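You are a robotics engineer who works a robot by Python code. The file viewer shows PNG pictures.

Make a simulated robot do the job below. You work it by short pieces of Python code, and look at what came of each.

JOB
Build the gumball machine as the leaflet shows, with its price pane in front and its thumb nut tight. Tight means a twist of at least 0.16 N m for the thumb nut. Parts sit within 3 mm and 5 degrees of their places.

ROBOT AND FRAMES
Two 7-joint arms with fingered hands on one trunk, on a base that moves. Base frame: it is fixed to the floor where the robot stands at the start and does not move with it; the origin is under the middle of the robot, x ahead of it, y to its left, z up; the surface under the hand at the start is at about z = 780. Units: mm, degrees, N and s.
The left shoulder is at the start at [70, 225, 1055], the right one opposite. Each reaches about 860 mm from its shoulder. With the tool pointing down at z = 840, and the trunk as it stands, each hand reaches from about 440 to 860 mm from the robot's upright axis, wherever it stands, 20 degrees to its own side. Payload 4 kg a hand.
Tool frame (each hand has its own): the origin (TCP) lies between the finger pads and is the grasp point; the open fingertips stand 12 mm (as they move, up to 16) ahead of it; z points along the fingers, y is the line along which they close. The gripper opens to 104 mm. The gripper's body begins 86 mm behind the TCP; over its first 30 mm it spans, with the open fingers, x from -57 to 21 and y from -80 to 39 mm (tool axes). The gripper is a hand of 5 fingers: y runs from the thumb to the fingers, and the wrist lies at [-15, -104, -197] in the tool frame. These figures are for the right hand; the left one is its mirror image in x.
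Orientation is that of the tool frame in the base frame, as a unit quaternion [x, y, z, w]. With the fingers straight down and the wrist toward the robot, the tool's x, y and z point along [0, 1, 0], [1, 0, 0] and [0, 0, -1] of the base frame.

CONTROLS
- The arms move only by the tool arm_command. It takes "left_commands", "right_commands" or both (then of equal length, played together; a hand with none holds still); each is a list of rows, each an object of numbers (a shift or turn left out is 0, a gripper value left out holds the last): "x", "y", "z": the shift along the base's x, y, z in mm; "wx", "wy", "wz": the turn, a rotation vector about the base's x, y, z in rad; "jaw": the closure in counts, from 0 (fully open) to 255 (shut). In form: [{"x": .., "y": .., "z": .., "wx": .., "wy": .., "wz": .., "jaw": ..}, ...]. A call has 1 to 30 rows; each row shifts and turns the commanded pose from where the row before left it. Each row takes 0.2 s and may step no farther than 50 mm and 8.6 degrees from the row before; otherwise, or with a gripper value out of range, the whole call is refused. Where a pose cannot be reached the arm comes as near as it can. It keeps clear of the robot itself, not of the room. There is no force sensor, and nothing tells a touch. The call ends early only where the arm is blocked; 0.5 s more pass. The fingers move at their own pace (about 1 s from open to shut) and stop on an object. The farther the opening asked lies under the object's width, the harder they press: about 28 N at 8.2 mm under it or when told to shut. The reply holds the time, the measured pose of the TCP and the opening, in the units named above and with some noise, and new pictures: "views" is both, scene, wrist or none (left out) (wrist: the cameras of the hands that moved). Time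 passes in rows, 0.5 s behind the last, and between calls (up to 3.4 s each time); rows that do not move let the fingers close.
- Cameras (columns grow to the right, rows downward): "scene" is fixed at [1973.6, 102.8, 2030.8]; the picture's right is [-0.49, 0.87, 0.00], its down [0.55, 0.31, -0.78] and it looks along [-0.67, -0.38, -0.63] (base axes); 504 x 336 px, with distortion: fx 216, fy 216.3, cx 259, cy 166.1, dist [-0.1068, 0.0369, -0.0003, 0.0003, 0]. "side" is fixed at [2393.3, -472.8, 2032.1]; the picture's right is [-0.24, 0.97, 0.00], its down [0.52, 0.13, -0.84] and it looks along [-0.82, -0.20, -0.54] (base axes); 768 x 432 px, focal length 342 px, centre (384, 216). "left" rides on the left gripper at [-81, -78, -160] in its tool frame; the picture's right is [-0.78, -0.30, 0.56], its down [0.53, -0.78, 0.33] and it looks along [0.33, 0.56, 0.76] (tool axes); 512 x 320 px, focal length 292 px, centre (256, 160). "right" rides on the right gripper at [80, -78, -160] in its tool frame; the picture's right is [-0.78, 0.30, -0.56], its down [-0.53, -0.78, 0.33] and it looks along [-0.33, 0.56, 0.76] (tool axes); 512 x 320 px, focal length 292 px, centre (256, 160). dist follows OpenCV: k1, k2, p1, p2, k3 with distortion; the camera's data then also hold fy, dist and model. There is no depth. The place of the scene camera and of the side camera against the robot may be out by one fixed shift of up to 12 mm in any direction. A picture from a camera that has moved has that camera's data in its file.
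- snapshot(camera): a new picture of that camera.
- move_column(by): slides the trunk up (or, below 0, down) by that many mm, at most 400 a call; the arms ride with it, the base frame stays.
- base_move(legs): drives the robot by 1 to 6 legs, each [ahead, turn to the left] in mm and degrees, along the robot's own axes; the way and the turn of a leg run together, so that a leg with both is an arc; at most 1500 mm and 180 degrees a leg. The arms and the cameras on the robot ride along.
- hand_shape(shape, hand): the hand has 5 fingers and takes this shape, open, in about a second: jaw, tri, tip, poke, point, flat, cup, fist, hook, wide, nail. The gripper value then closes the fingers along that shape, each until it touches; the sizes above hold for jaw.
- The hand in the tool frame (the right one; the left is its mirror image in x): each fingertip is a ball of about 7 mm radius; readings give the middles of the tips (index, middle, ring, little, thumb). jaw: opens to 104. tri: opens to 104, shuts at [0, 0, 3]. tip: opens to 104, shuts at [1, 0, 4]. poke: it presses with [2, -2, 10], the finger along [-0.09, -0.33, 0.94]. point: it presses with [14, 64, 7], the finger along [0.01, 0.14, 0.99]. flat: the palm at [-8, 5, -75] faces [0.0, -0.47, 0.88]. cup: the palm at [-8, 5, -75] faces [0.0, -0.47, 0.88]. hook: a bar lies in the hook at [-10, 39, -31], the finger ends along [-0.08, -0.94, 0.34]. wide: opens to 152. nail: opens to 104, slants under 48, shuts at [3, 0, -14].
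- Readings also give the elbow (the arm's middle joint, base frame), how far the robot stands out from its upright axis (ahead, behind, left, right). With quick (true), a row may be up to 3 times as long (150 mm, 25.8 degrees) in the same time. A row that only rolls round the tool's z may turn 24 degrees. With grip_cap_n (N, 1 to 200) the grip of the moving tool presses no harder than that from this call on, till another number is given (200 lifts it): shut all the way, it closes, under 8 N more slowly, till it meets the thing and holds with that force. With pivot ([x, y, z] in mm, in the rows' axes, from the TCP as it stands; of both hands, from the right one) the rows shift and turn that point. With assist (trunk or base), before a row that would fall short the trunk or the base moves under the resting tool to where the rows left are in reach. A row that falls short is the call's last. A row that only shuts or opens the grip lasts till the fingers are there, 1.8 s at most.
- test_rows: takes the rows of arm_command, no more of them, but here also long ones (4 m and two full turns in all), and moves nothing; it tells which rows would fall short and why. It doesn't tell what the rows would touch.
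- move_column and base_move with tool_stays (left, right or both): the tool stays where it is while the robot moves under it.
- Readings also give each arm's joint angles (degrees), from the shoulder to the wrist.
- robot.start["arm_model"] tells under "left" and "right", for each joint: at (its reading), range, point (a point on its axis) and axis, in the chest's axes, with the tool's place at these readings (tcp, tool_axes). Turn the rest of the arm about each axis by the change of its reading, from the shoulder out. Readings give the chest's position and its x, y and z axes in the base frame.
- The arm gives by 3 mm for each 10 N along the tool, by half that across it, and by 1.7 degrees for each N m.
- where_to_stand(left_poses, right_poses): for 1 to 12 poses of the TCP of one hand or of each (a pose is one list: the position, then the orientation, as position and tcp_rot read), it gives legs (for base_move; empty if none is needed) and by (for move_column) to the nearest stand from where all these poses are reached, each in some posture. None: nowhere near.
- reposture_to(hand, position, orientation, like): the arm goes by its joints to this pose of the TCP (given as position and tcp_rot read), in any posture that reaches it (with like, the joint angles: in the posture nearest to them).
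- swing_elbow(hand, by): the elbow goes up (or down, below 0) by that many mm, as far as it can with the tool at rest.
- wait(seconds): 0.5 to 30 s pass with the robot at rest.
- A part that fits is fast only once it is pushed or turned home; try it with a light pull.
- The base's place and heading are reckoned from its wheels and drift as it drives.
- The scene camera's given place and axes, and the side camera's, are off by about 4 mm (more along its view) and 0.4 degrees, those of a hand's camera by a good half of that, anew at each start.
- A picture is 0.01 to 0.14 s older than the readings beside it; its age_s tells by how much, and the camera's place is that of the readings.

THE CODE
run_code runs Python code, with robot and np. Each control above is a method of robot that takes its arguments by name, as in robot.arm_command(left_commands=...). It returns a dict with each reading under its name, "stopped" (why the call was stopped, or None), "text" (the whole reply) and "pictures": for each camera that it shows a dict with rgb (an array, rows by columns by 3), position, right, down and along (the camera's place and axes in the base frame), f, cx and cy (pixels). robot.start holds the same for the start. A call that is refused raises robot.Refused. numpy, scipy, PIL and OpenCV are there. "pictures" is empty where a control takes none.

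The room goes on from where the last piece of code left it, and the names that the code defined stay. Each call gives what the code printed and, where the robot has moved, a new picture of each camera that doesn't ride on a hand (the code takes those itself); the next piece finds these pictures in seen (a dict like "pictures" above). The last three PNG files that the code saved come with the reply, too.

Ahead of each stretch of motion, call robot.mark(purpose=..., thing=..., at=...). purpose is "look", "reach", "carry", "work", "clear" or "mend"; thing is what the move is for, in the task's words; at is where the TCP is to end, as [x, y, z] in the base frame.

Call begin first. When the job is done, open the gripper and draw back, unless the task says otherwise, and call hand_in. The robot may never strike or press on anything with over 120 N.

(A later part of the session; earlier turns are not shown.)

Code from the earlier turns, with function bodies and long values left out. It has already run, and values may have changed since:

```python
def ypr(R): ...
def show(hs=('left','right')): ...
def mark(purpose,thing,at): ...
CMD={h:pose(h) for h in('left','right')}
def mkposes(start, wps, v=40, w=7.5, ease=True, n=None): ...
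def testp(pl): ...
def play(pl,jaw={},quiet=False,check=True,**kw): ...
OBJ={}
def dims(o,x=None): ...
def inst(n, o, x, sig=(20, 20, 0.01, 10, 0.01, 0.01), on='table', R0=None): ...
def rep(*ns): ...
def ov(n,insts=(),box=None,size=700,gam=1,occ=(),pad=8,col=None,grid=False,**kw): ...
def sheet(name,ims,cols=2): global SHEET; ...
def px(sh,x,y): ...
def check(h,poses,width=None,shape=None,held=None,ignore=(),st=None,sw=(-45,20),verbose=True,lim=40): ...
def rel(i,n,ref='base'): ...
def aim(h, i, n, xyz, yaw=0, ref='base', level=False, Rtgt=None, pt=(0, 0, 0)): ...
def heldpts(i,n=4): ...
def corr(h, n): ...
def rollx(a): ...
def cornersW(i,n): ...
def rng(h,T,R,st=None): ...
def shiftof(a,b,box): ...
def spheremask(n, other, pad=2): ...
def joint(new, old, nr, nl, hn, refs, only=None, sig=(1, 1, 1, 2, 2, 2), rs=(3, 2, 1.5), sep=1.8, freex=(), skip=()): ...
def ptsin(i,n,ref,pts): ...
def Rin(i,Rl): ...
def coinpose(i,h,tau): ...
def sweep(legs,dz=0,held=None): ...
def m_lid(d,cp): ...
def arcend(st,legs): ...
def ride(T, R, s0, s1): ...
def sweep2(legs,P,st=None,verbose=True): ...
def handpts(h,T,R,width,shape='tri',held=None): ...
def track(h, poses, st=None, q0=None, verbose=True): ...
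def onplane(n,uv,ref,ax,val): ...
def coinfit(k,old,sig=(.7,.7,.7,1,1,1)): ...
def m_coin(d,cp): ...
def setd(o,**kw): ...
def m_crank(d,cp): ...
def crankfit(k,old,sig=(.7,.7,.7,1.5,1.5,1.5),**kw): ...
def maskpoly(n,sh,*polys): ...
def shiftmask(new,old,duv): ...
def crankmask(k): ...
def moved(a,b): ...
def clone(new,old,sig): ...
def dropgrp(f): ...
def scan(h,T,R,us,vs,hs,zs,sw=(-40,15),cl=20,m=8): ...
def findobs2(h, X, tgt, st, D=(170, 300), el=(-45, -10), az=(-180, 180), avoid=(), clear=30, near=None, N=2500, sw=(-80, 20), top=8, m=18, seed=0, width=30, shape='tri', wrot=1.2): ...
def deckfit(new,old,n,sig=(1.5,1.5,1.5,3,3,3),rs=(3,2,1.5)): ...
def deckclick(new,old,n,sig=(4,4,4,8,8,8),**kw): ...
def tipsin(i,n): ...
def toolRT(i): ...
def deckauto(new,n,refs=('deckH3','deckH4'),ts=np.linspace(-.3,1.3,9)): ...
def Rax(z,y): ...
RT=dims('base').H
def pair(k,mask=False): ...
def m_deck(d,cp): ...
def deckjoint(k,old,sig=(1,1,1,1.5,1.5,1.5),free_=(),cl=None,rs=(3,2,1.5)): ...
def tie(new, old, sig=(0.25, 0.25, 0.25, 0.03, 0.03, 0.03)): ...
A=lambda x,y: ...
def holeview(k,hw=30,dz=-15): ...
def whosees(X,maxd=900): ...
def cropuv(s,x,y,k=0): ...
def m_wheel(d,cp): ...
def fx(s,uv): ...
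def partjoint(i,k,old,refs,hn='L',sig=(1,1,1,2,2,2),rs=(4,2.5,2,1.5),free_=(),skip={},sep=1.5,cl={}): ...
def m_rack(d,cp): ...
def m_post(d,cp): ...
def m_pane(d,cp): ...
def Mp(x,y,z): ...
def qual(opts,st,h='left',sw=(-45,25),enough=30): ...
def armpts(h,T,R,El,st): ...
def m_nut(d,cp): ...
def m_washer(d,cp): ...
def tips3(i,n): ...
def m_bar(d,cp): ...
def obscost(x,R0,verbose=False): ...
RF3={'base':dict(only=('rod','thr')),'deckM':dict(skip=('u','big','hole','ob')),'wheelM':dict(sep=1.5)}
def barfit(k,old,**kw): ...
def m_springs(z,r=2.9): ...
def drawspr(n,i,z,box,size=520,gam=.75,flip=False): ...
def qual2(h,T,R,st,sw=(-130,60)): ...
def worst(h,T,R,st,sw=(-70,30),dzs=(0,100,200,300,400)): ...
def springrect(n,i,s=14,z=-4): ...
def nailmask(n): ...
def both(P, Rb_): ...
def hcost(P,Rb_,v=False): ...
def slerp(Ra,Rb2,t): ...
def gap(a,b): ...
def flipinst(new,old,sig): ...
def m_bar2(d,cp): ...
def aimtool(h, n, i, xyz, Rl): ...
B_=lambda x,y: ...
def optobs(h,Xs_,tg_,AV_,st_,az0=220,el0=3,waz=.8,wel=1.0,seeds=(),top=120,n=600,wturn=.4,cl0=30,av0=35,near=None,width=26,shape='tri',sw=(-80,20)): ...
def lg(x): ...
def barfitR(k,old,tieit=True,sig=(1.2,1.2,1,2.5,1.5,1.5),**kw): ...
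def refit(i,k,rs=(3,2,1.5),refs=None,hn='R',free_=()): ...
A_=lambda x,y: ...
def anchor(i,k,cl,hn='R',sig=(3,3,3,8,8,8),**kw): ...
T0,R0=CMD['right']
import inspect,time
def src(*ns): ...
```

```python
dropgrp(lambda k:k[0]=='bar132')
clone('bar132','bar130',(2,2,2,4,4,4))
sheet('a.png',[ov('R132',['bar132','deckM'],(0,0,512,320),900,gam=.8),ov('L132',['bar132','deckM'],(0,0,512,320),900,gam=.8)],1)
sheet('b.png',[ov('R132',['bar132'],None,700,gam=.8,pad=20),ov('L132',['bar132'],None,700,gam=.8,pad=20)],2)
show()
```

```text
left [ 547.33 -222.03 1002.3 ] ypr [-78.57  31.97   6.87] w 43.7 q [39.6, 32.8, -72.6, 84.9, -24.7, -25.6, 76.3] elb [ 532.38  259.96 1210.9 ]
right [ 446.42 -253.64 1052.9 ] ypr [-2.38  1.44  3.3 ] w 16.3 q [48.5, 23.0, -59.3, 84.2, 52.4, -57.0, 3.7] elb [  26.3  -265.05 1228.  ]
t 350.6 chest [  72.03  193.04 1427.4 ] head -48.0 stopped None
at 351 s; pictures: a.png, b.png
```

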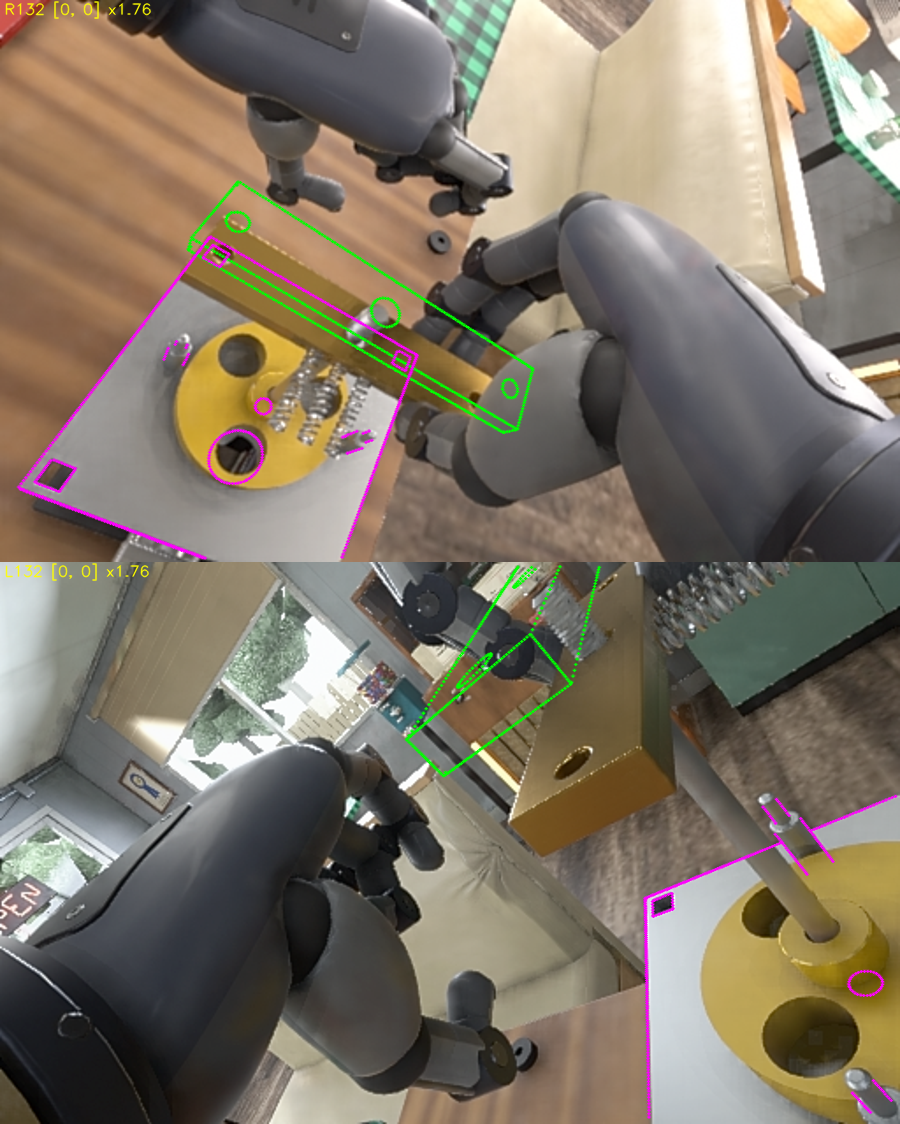

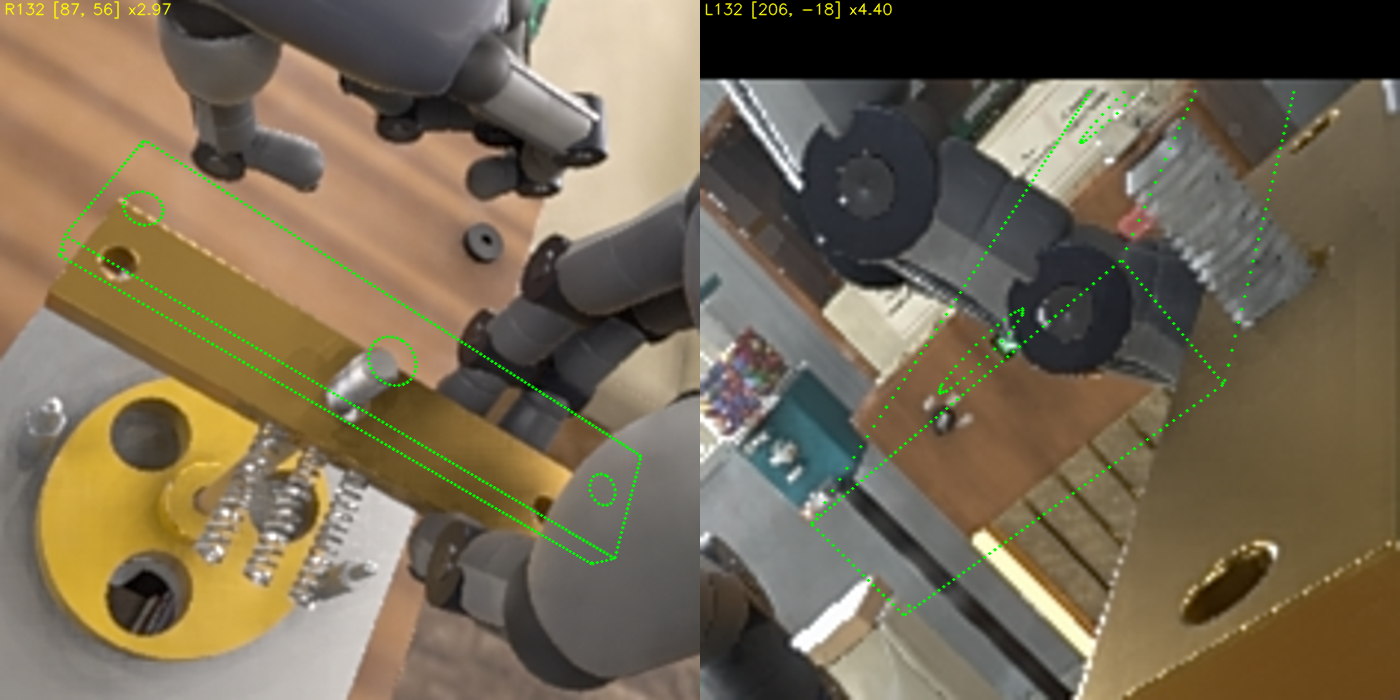

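```python
T_,R_=toolRT('bar130');inst('bar132','bar',[*T_,0,0,0],(2,2,2,4,4,4),on='@R132',R0=R_)
rep('pic_R132','pic_L132','pic_R130','pic_L130')
print(rel('bar132','R132'))
sheet('b.png',[ov('R132',['bar132'],(90,100,320,260),900,gam=.8),ov('L132',['bar132'],(270,0,420,180),700,gam=.8)],2)
```

```text
pic_R132 [-0.67 -0.48  1.01 -0.04  0.09  0.03] +- [0.14 0.14 0.23 0.06 0.06 0.06]
pic_L132 [ 0.73 -0.69  0.25 -0.16  0.11 -0.  ] +- [0.03 0.1  0.11 0.03 0.02 0.03]
pic_R130 [-1.19 -2.17  0.71 -0.01 -0.08  0.05] +- [0.14 0.16 0.22 0.06 0.05 0.06]
pic_L130 [ 0.8  -0.77  0.14 -0.15  0.15 -0.01] +- [0.03 0.1  0.1  0.03 0.02 0.03]
(array([ -0.73,  -0.57, 275.22]), array([-1.39, -1.33, -0.84]))
at 351 s; pictures: b.png
```

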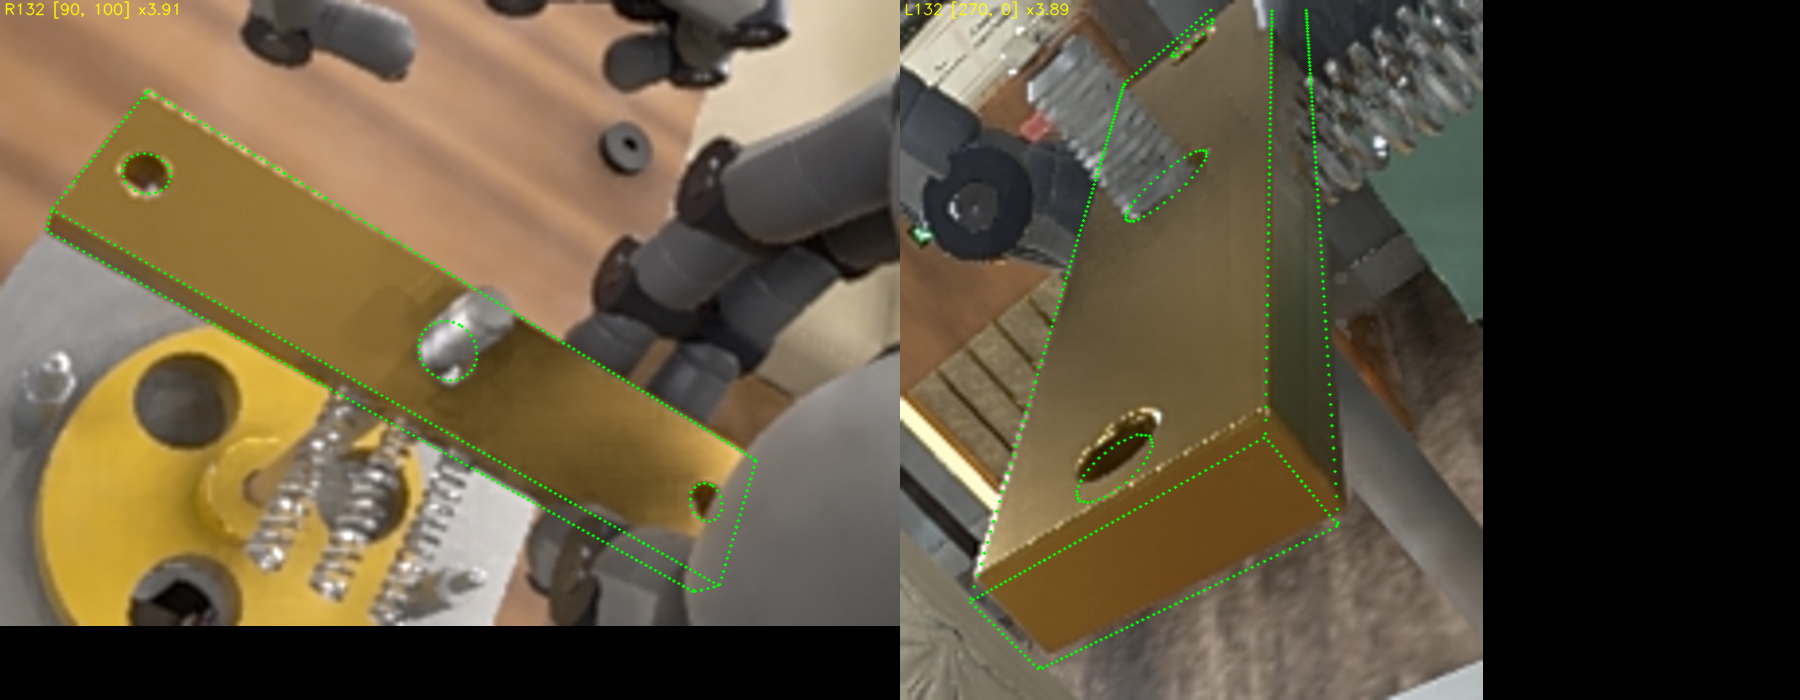

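```python
anchor('bar132',132,{'L132':dict(tFL=px('b',1265,407),tBL=px('b',977,575),bFL=px('b',1344,502),bBL=px('b',1050,653),hL=px('b',1117,446)),'R132':dict(hL=px('b',146,175),hR=px('b',706,502))})
tips3('bar132','R132');print(ptsin('bar132','R132','base',[(0,0,-8),(0,-52,-8),(0,52,-8)]),RT)
sheet('b.png',[ov('R132',['bar132'],(90,100,320,260),900,gam=.8),ov('L132',['bar132'],(270,0,420,180),700,gam=.8)],2)
```

```text
click res [array([ 1. , -0.1, -0.7,  2. ,  0. , -1.2, -1.4, -0.2,  0.2,  0.3]), array([0.6, 0.8, 0.1, 0.7])]
('base', 'L132', 'e') 175 med|r| 0.33 ; ('deckM', 'L132', 'e') 252 med|r| 0.36 ; ('wheelM', 'L132', 'e') 414 med|r| 0.25 ; ('base', 'R132', 'e') 27 med|r| 0.74 ; ('deckM', 'R132', 'e') 190 med|r| 0.16 ; ('wheelM', 'R132', 'e') 270 med|r| 0.20 ; ('bar132', 'L132', 'c') 10 med|r| 0.58 ; ('bar132', 'R132', 'c') 4 med|r| 0.18 ; ('bar132', 'L132', 'e') 344 med|r| 0.43 ; ('bar132', 'R132', 'e') 254 med|r| 0.25 ; 
rel base [ -1.08  -1.08 275.27] ypr [-0.69 -0.34  0.26] in tool [ -0.41 -34.64  -0.43] [0.51 1.16 3.18]
R132 seen-cmd [-2.02 -0.8   0.51] [ 0.14 -0.25  0.07] reads [-1.9  0.1 -1.4] [-0.3 -0.2  0.5]
tips in part [[15.0, -26.0, -4.0], [14.7, -42.9, -5.0], [-17.2, -32.7, -3.5]]
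[[ -1.03  -1.04 267.27]
 [ -1.65 -53.04 267.03]
 [ -0.4   50.95 267.51]] 293.21376092954625
at 351 s; pictures: b.png
```

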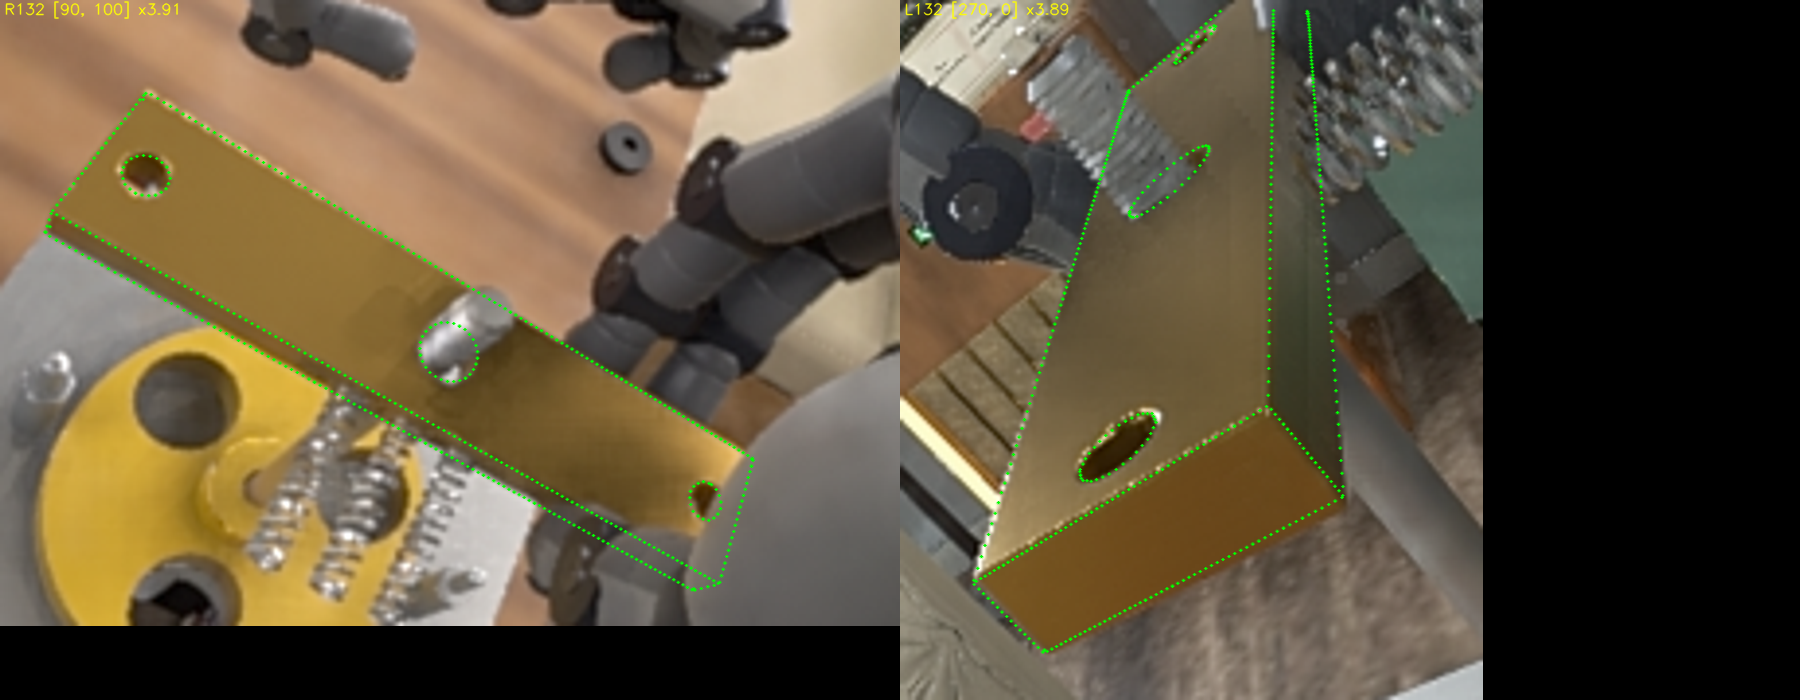

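```python
rep('p_deckM');print(ptsin('deckM','R132','base',[(0,52.13,21.36+41),(0,-52.13,21.36+41),(0,0,21.36)]))
tg=aim('right','bar132','R132',(-.4,-.4,193),yaw=-.3,level=True);print(tg[0],ypr(tg[1]),CMD['right'][0],ypr(CMD['right'][1]))
P=mkposes(CMD['right'],[tg],v=14)
HB=heldpts('bar132')
check('right',P+[(tg[0]-[0,0,20],tg[1])],held=HB,ignore=('base',))
LH=handpts('left',*CMD['left'],44,'nail')
print([round(gap(LH,handpts('right',T,R,16,'tri',HB))) for T,R in P+[(tg[0]-[0,0,20],tg[1])]])
print(testp({'right':P+[(tg[0]-[0,0,20],tg[1])]}))
```

```text
p_deckM [  0.     0.   116.68   0.     0.     0.  ] +- [0. 0. 0. 0. 0. 0.]
[[  0.    52.13 179.04]
 [ -0.   -52.13 179.04]
 [  0.     0.   138.04]]
[ 449.25 -253.13  972.17] [-2.02  0.91  3.03] [ 448.32 -253.79 1054.3 ] [-2.41  1.26  3.29]
check 8 {'hand-deckM': (4, 7, 19), 'held-deckM': (0, 7, ''), 'hand-wheelM': (6, 7, 19), 'held-wheelM': (7, 7, ''), 'hand-bodyM': (38, 7, 19), 'held-bodyM': (40, 7, '')}
[34, 35, 39, 41, 41, 45, 47, 53]
True
at 351 s; pictures: scene, side
```

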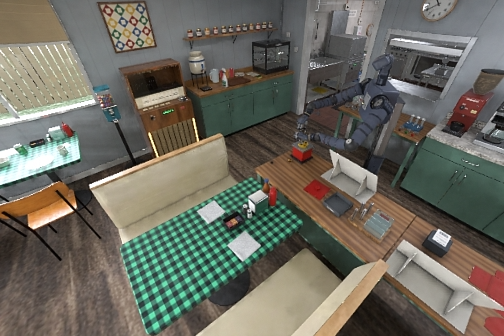

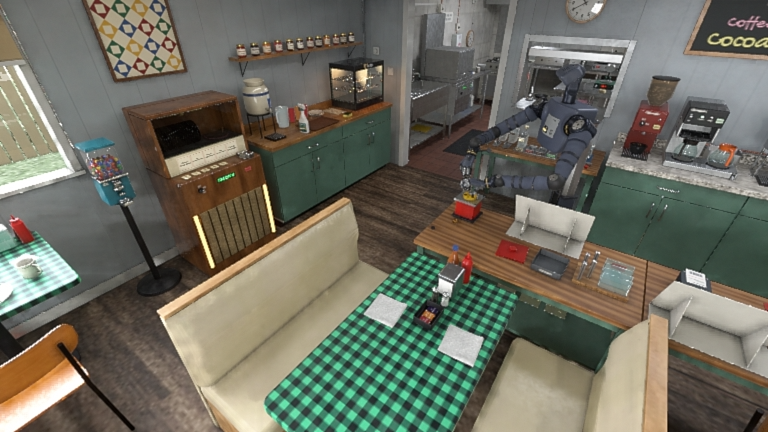

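```python
mark('carry','brush bar',tg[0]-[0,0,19])
play({'right':mkposes(CMD['right'],[tg],v=18)})
barfitR(133,'bar132')
sheet('b.png',[ov('R133',['bar133','deckM'],(90,100,320,260),900,gam=.8),ov('L133',['bar133','deckM'],(352,60,512,320),700,gam=.8)],2)
```

```text
EXTRA {"right joints allow a turn about the tool's z of": [110.0, -60.0]}
right at [ 449.5 -254.   974.5] ypr [-2.4  1.2  3.1] err [ 0.2 -0.9  2.3] [ 0.  -0.2 -0.4] w 16.3 q [44, 19, -61, 73, 51, -48, -2] elb [  33 -243 1205] {'cam': 83, 'wrist': 26, 'fore': 94, 'leaf': 333} n 6 t 352.2
('bar133', 'L133', 'e') 348 med|r| 0.60 ; ('base', 'L133', 'e') 199 med|r| 0.18 ; ('deckM', 'L133', 'e') 193 med|r| 0.30 ; ('wheelM', 'L133', 'e') 129 med|r| 0.47 ; ('bar133', 'R133', 'e') 244 med|r| 0.27 ; ('base', 'R133', 'e') 71 med|r| 0.62 ; ('deckM', 'R133', 'e') 309 med|r| 0.12 ; ('wheelM', 'R133', 'e') 198 med|r| 0.16 ; 
pic_L133 [ 0.85  0.28  0.75 -0.18  0.09 -0.02] +- [0.04 0.14 0.12 0.03 0.02 0.03]
pic_R133 [-0.91 -0.41  1.02  0.08  0.17  0.08] +- [0.08 0.04 0.14 0.04 0.05 0.04]
p_bar133 [34.79  0.88  2.06 -0.11 -1.46 -0.42] +- [0.09 0.07 0.16 0.08 0.36 0.13]
rel base [  1.08  -1.13 194.83] ypr [-0.56 -1.32 -0.53]
R133 seen-cmd [-0.9  -1.8   2.97] [ 0.03 -0.09 -0.22] reads [ 0.2 -0.9  2.3] [-0.2 -1.9  1.6]
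(array([ -0.59, -34.86,  -0.12]), array([ 0.49, -0.31,  3.6 ]))
tips in part [[14.7, -26.2, -4.0], [14.4, -43.1, -5.1], [-17.4, -32.9, -2.7]]
holes (bottom) rel base [[1.27, -1.21, 186.83], [0.75, -53.2, 187.31], [1.78, 50.79, 186.35]] RT 293.2
at 352 s; pictures: scene, side, b.png
```

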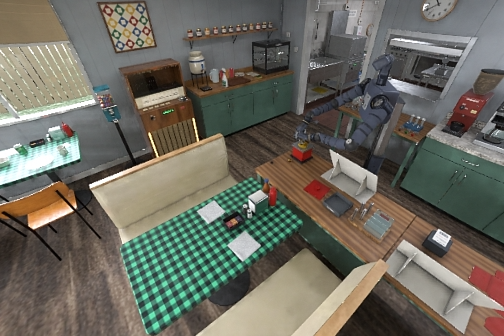

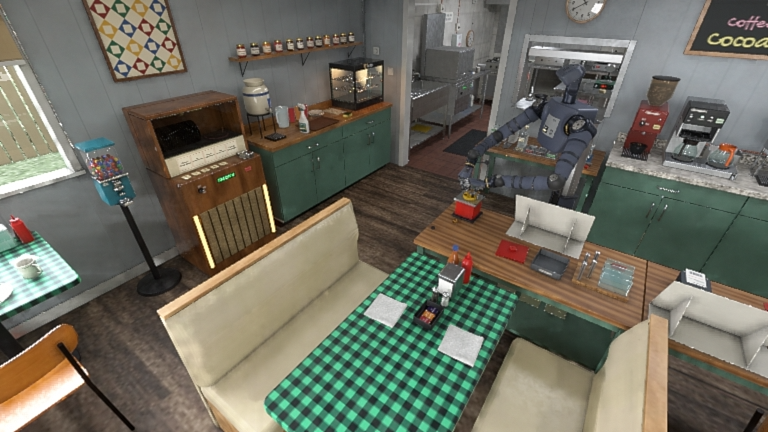

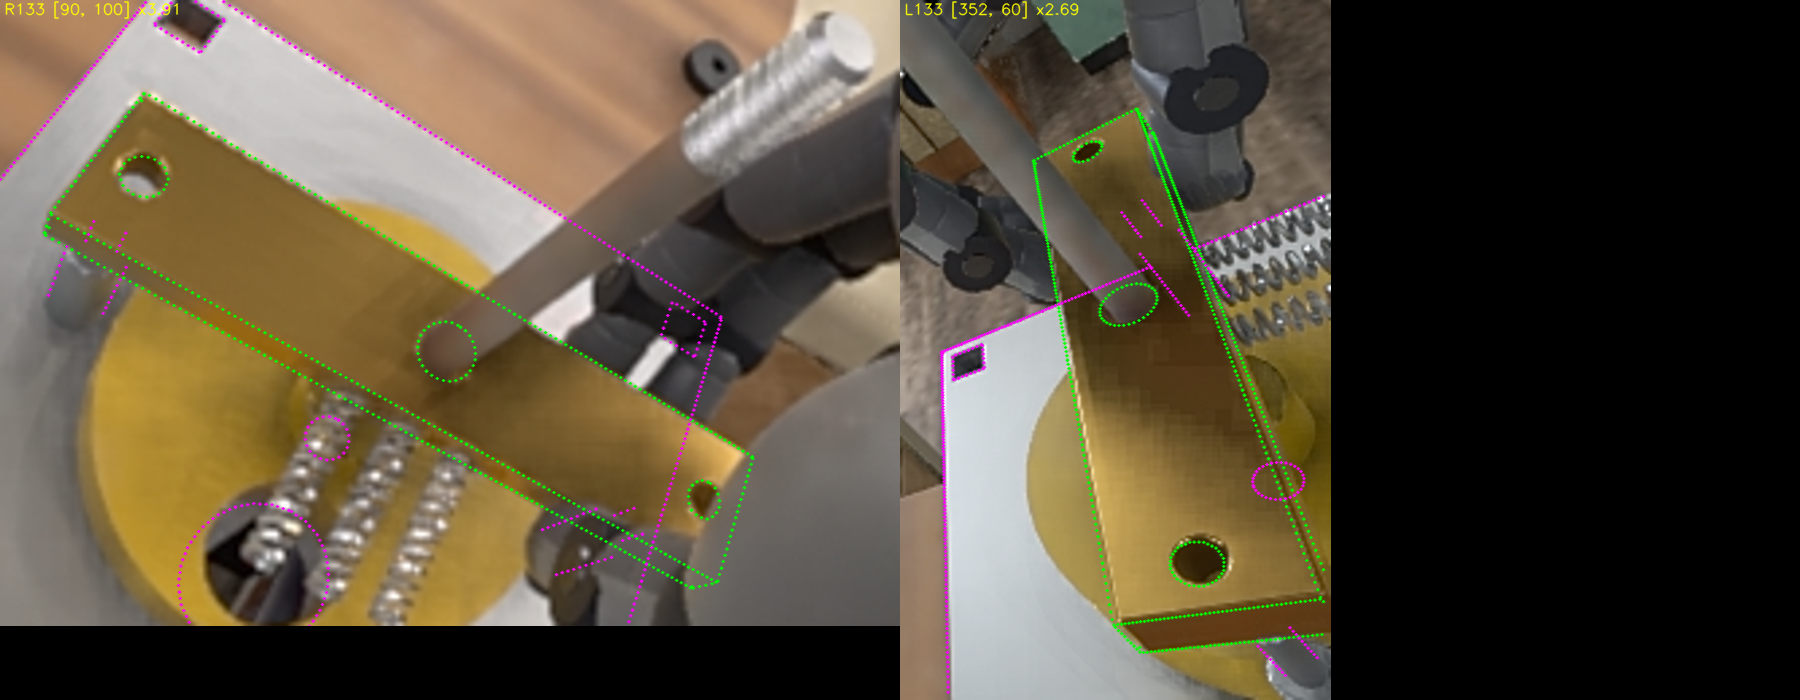

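```python
sheet('c.png',[ov('L133',[],(410,240,512,320),800,gam=.8),ov('L133',[],(380,85,480,195),800,gam=.8),ov('R133',[],(90,115,170,195),800,gam=.8),ov('R133',[],(175,160,295,260),800,gam=.8)],2)
```

```text
at 352 s; pictures: c.png
```

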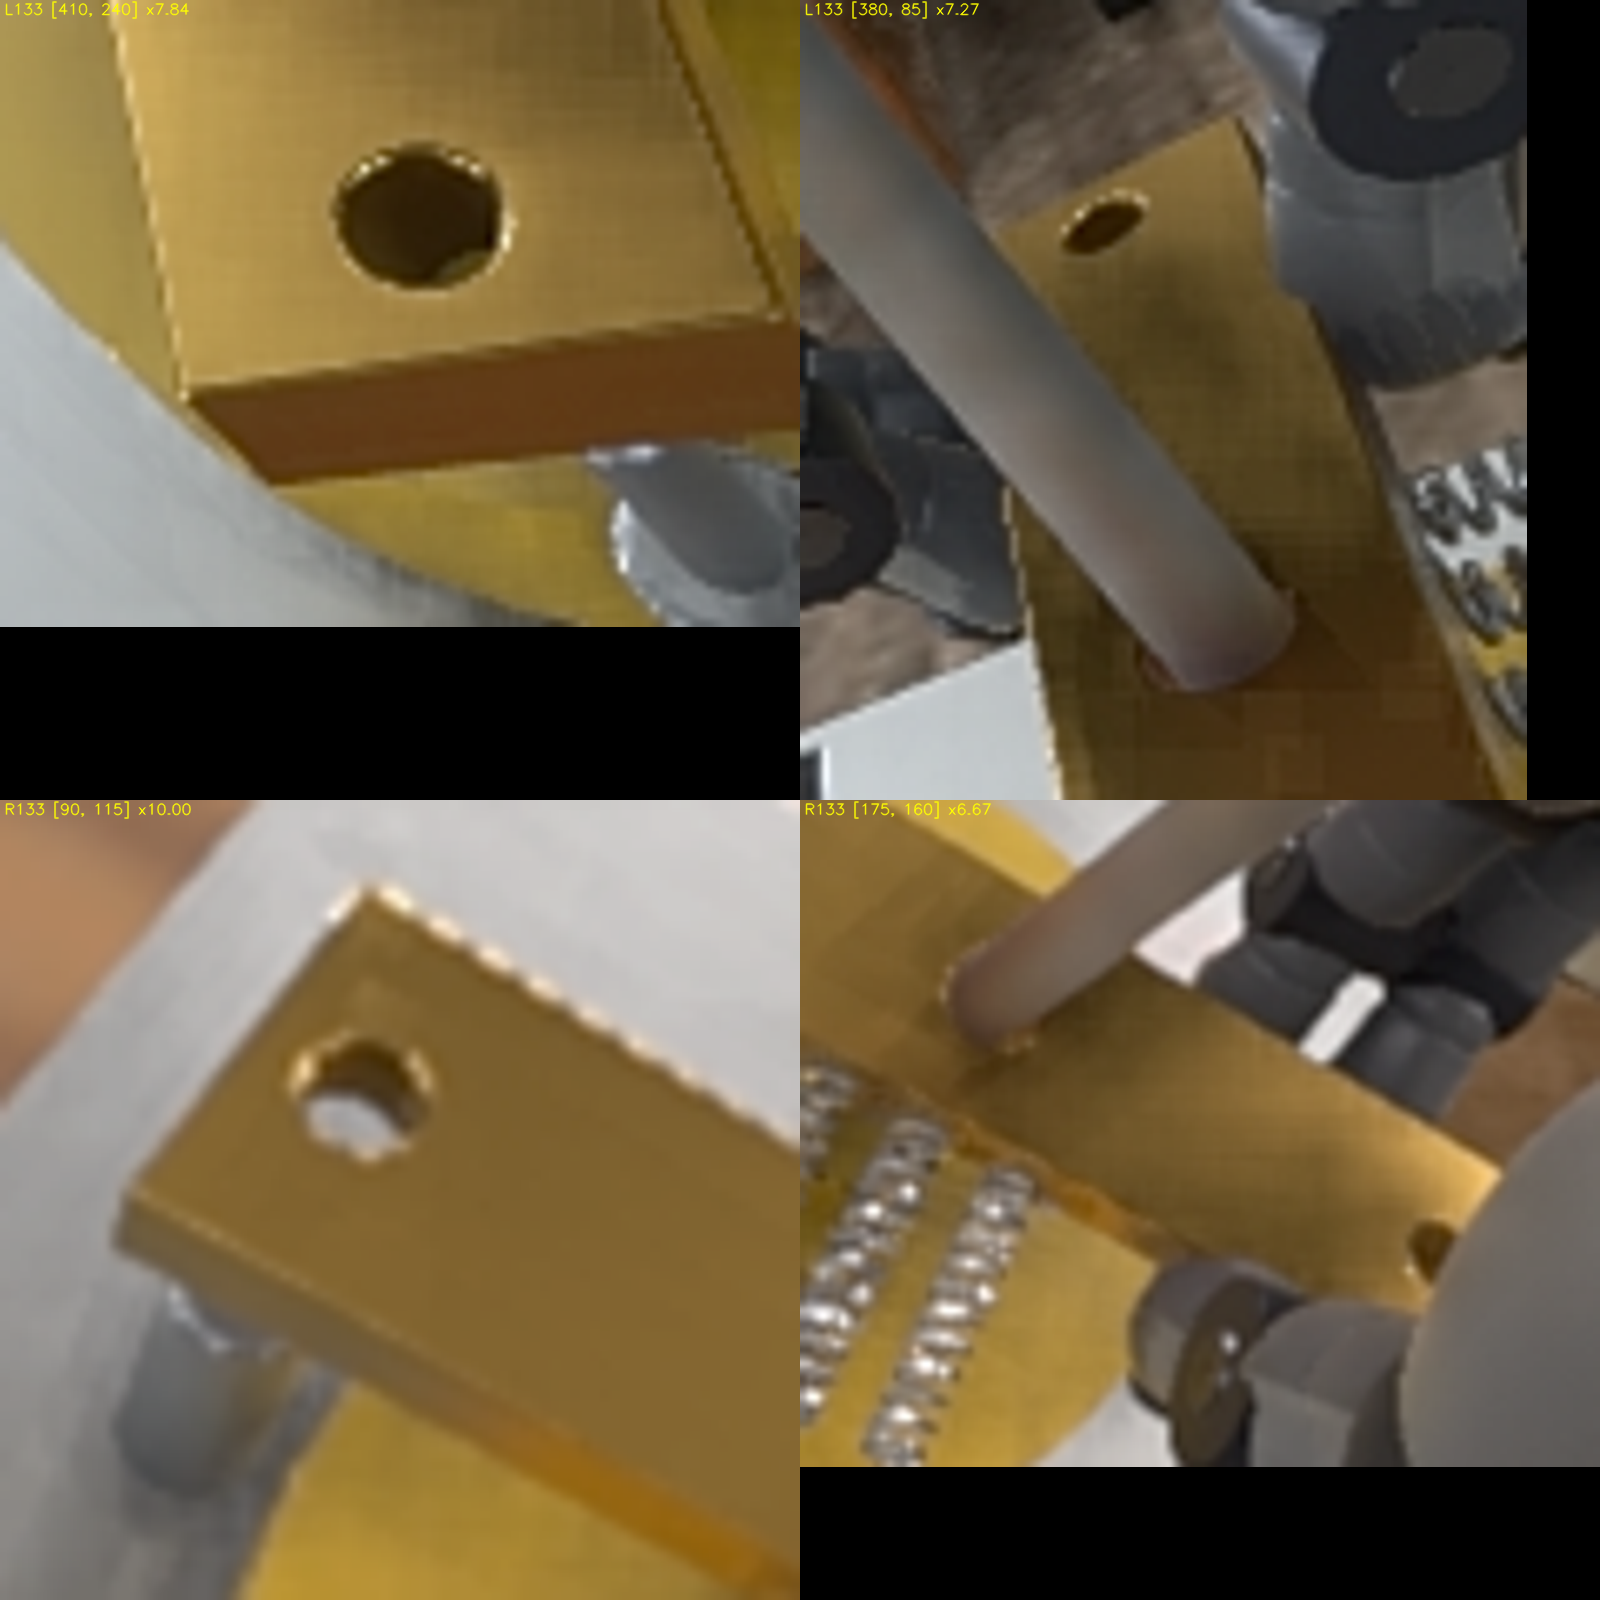

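```python
anchor('bar133',133,{'L133':dict(tFL=px('c',779,315),tBL=px('c',185,393),hL=px('c',423,216),hR=px('c',1105,222),tFR=px('c',1235,117),sig=.3),'R133':dict(hL=px('c',362,1095),tBL=px('c',372,880),tFL=px('c',122,1197),sig=.3)},rs=(1.5,1.5))
tips3('bar133','R133');print(ptsin('bar133','R133','base',[(0,0,-8),(0,-52,-8),(0,52,-8)]),RT)
sheet('b.png',[ov('R133',['bar133','deckM'],(90,100,320,260),900,gam=.8),ov('L133',['bar133','deckM','base'],(352,60,512,320),1100,gam=.8)],2)
```

```text
click res [array([ 0.6, -0.3, -1.4,  0.6, -0.7, -0.1, -0.1,  0.8,  0.2, -0.8]), array([ 0.1,  0.9, -1. ,  0.7, -0.1,  0.3])]
('base', 'L133', 'e') 197 med|r| 0.15 ; ('deckM', 'L133', 'e') 197 med|r| 0.27 ; ('wheelM', 'L133', 'e') 128 med|r| 0.57 ; ('base', 'R133', 'e') 70 med|r| 0.60 ; ('deckM', 'R133', 'e') 309 med|r| 0.14 ; ('wheelM', 'R133', 'e') 200 med|r| 0.15 ; ('bar133', 'L133', 'c') 10 med|r| 0.56 ; ('bar133', 'R133', 'c') 6 med|r| 0.41 ; ('bar133', 'L133', 'e') 468 med|r| 0.41 ; ('bar133', 'R133', 'e') 246 med|r| 0.25 ; 
rel base [  0.63  -1.09 195.37] ypr [-0.08  0.05  0.12] in tool [ -0.53 -34.85  -0.51] [0.05 1.19 2.92]
R133 seen-cmd [-1.   -1.75  2.74] [ 0.   -0.23 -0.18] reads [ 0.2 -0.9  2.3] [-0.2 -1.9  1.6]
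tips in part [[14.9, -26.3, -4.1], [14.5, -43.3, -5.0], [-17.3, -32.8, -3.6]]
[[  0.63  -1.07 187.37]
 [  0.55 -53.07 187.26]
 [  0.7   50.93 187.48]] 293.21376092954625
at 352 s; pictures: b.png
```

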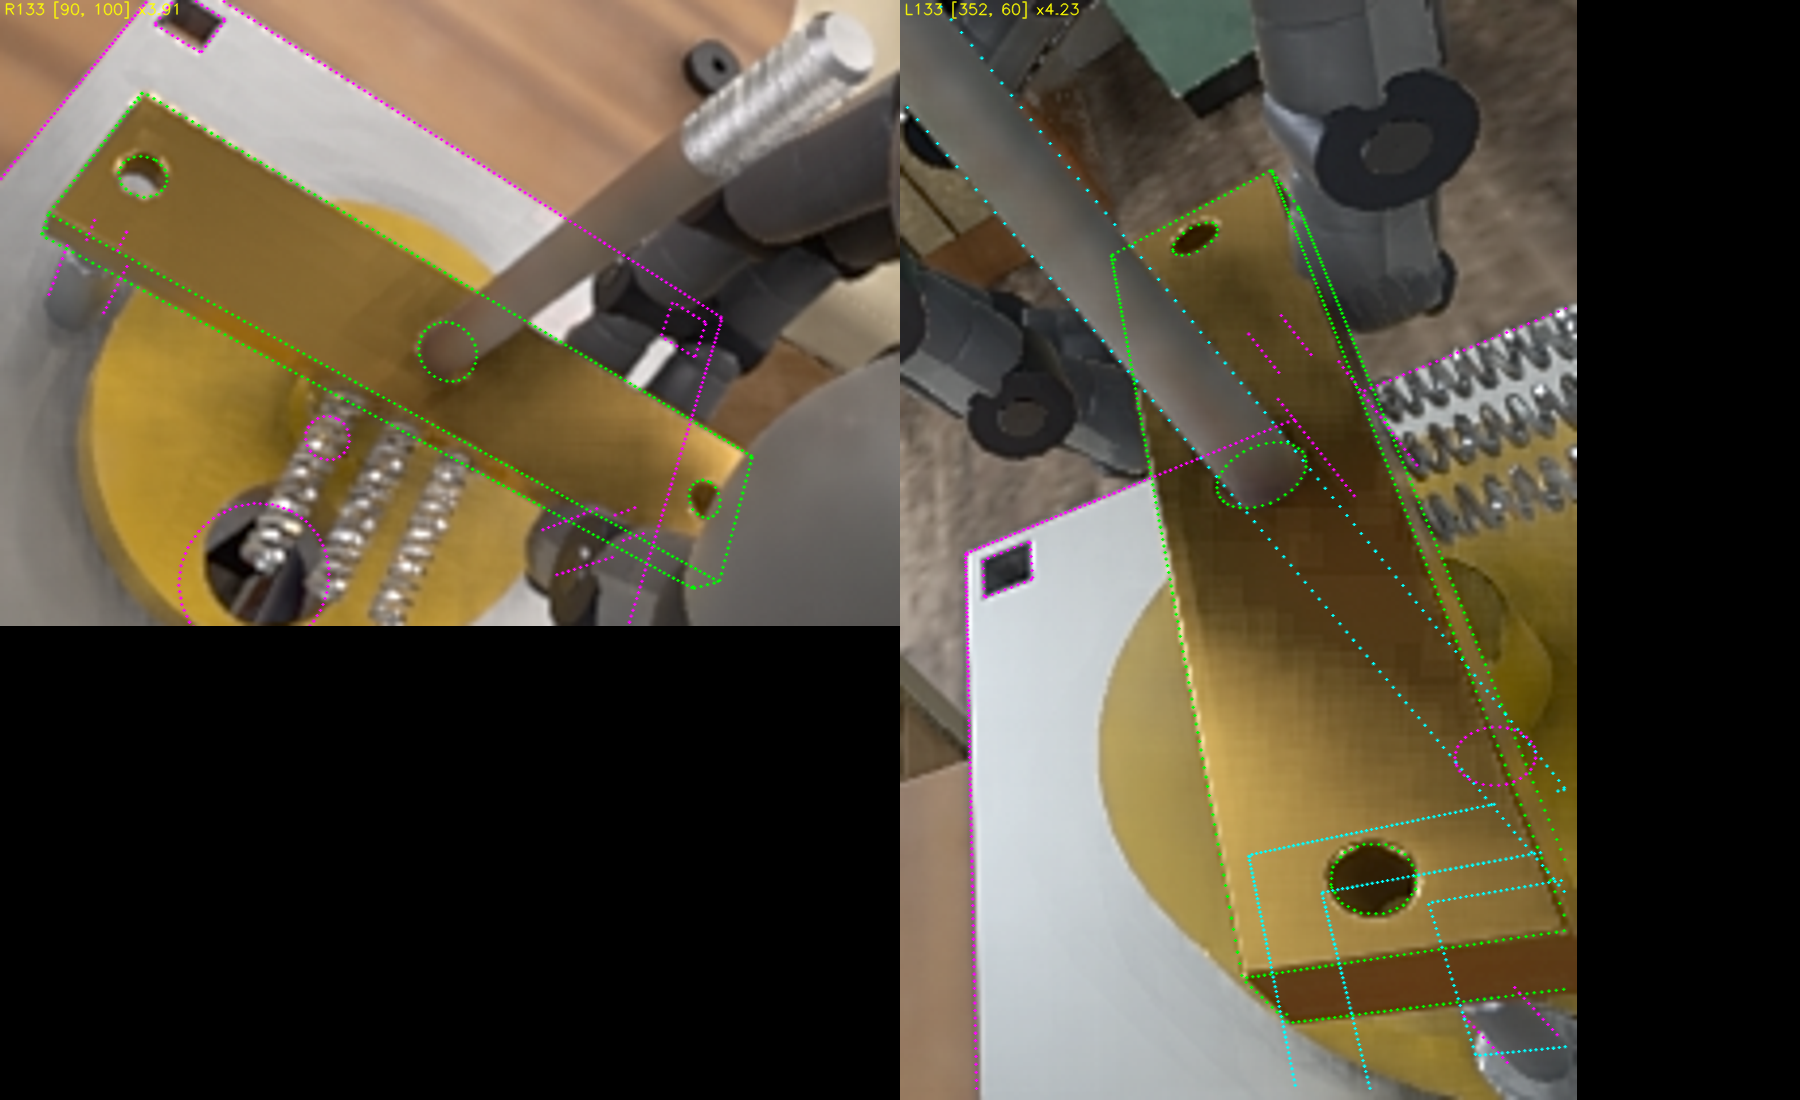

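```python
T0,R0=CMD['right']
play({'right':[(T0+[-.7,1.5,-4],R0),(T0+[-.7,1.5,-8],R0),(T0+[-.7,1.5,-11.5],R0)]})
barfitR(134,'bar133',rs=(3,2,1.5))
sheet('b.png',[ov('R134',['bar134','deckM'],(90,100,320,260),900,gam=.8),ov('L134',['bar134','deckM'],(352,80,512,320),900,gam=.8)],2)
```

```text
EXTRA {"right joints allow a turn about the tool's z of": [110.0, -60.0]}
right at [ 447.4 -251.8  961.5] ypr [-2.   1.1  2.8] err [-1.1 -0.2  0.8] [-0.2 -0.2  0.1] w 16.3 q [43, 19, -62, 72, 51, -46, -4] elb [  32 -237 1202] {'cam': 79, 'wrist': 25, 'fore': 88, 'leaf': 328} n 3 t 353.4
('bar134', 'L134', 'e') 398 med|r| 0.24 ; ('base', 'L134', 'e') 223 med|r| 0.15 ; ('deckM', 'L134', 'e') 163 med|r| 0.28 ; ('wheelM', 'L134', 'e') 157 med|r| 0.43 ; ('bar134', 'R134', 'e') 248 med|r| 0.29 ; ('base', 'R134', 'e') 87 med|r| 0.34 ; ('deckM', 'R134', 'e') 311 med|r| 0.11 ; ('wheelM', 'R134', 'e') 167 med|r| 0.22 ; 
pic_L134 [ 0.83  0.03  0.9  -0.16  0.09 -0.05] +- [0.04 0.13 0.12 0.03 0.02 0.03]
pic_R134 [-0.21 -1.13  0.29 -0.05  0.09  0.06] +- [0.07 0.04 0.14 0.04 0.05 0.04]
p_bar134 [34.64  0.46  1.71 -0.15 -0.1  -0.65] +- [0.08 0.07 0.16 0.07 0.3  0.12]
rel base [ -0.3    0.78 181.65] ypr [ 0.42 -0.   -0.78]
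R134 seen-cmd [-0.83 -1.19  1.12] [-0.25 -0.16  0.19] reads [-1.1 -0.2  0.8] [-0.1  0.1  0.8]
(array([ -0.51, -34.67,  -0.46]), array([-0.09,  1.08,  3.56]))
tips in part [[15.0, -26.1, -3.9], [14.5, -43.1, -5.1], [-17.2, -32.6, -3.4]]
holes (bottom) rel base [[-0.3, 0.67, 173.65], [0.08, -51.32, 174.36], [-0.69, 52.66, 172.95]] RT 293.2
at 353 s; pictures: scene, side, b.png
```

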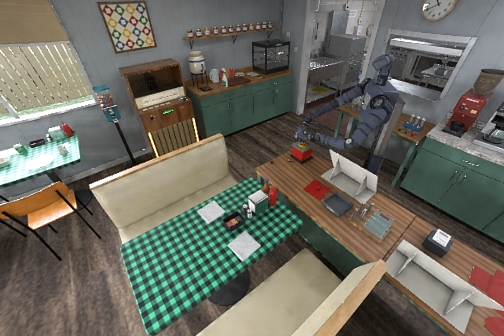

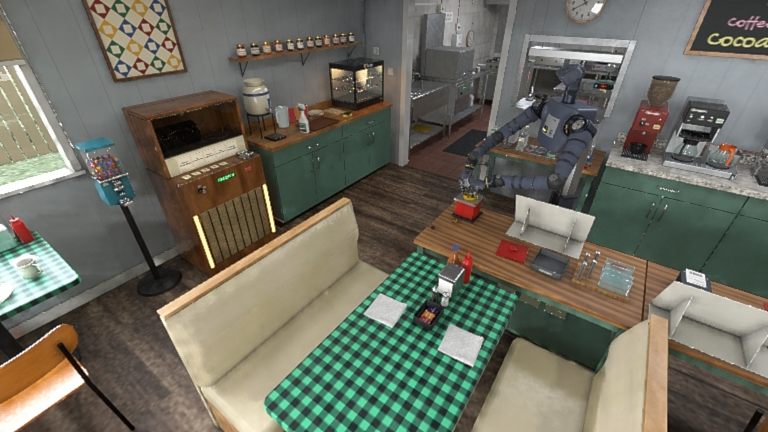

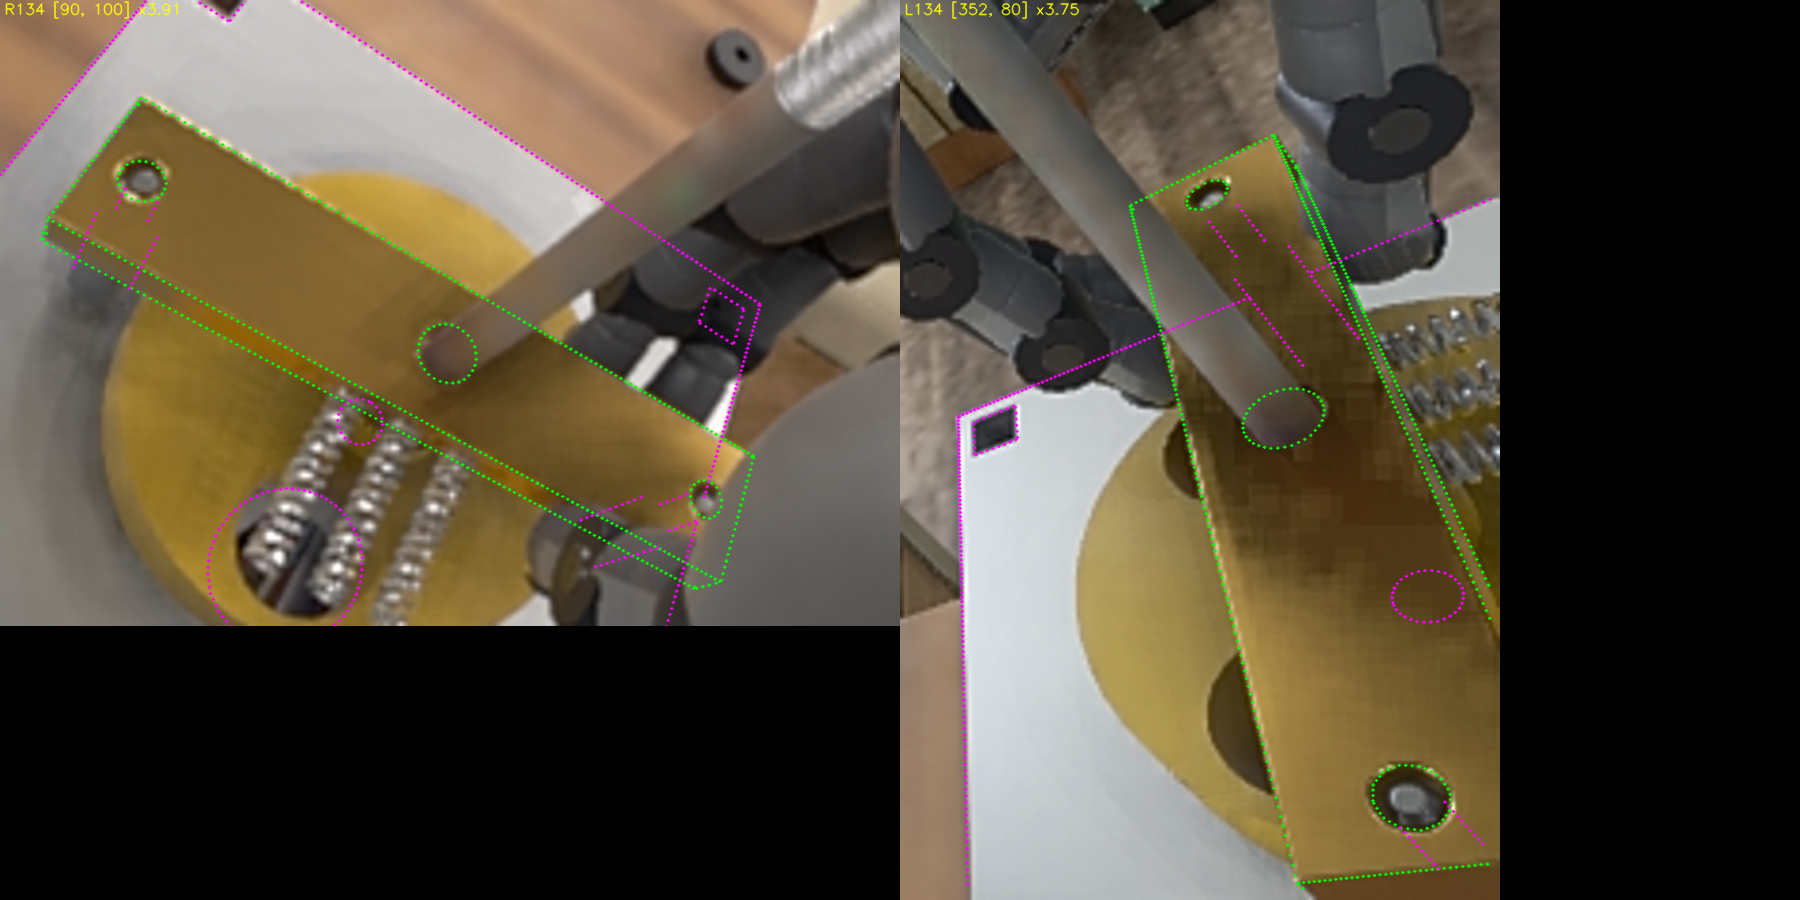

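```python
T0,R0=CMD['right']
play({'right':[(T0+[0,-.3,-4.5],R0),(T0+[0,-.3,-9],R0)]})
barfitR(135,'bar134',rs=(3,2,1.5))
sheet('b.png',[ov('R135',['bar135','deckM'],(90,100,320,260),900,gam=.8),ov('L135',['bar135','deckM'],(352,80,512,320),900,gam=.8)],2)
```

```text
EXTRA {"right joints allow a turn about the tool's z of": [100.0, -60.0]}
right at [ 449.5 -252.3  954.3] ypr [-2.   1.4  2.9] err [ 1.  -0.3  2.6] [-0.1 -0.4  0.1] w 16.8 q [43, 18, -62, 70, 51, -45, -5] elb [  36 -232 1200] {'cam': 75, 'wrist': 25, 'fore': 84, 'leaf': 326} n 2 t 354.3
('bar135', 'L135', 'e') 319 med|r| 0.18 ; ('base', 'L135', 'e') 235 med|r| 0.20 ; ('deckM', 'L135', 'e') 158 med|r| 0.46 ; ('wheelM', 'L135', 'e') 160 med|r| 0.51 ; ('bar135', 'R135', 'e') 240 med|r| 0.27 ; ('base', 'R135', 'e') 102 med|r| 0.24 ; ('deckM', 'R135', 'e') 316 med|r| 0.11 ; ('wheelM', 'R135', 'e') 170 med|r| 0.28 ; 
pic_L135 [ 0.57  0.11  0.96 -0.16  0.07 -0.04] +- [0.04 0.13 0.12 0.03 0.02 0.03]
pic_R135 [-0.9  -1.15  0.06 -0.18  0.13  0.08] +- [0.07 0.03 0.14 0.04 0.05 0.04]
p_bar135 [34.42  0.42  0.89 -0.14  0.78  0.54] +- [0.08 0.07 0.17 0.08 0.32 0.15]
rel base [  0.37   0.6  175.39] ypr [ 0.59  0.65 -0.27]
R135 seen-cmd [-0.11 -0.85  3.07] [-0.29 -0.28  0.17] reads [ 1.  -0.3  2.6] [0.6 0.9 3.4]
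(array([ -0.56, -34.42,  -0.94]), array([-0.28,  1.85,  3.03]))
tips in part [[15.0, -26.0, -4.3], [14.5, -42.9, -5.3], [-17.3, -32.3, -4.2]]
holes (bottom) rel base [[0.28, 0.56, 167.39], [0.82, -51.44, 167.64], [-0.26, 52.55, 167.14]] RT 293.2
at 354 s; pictures: scene, side, b.png
```

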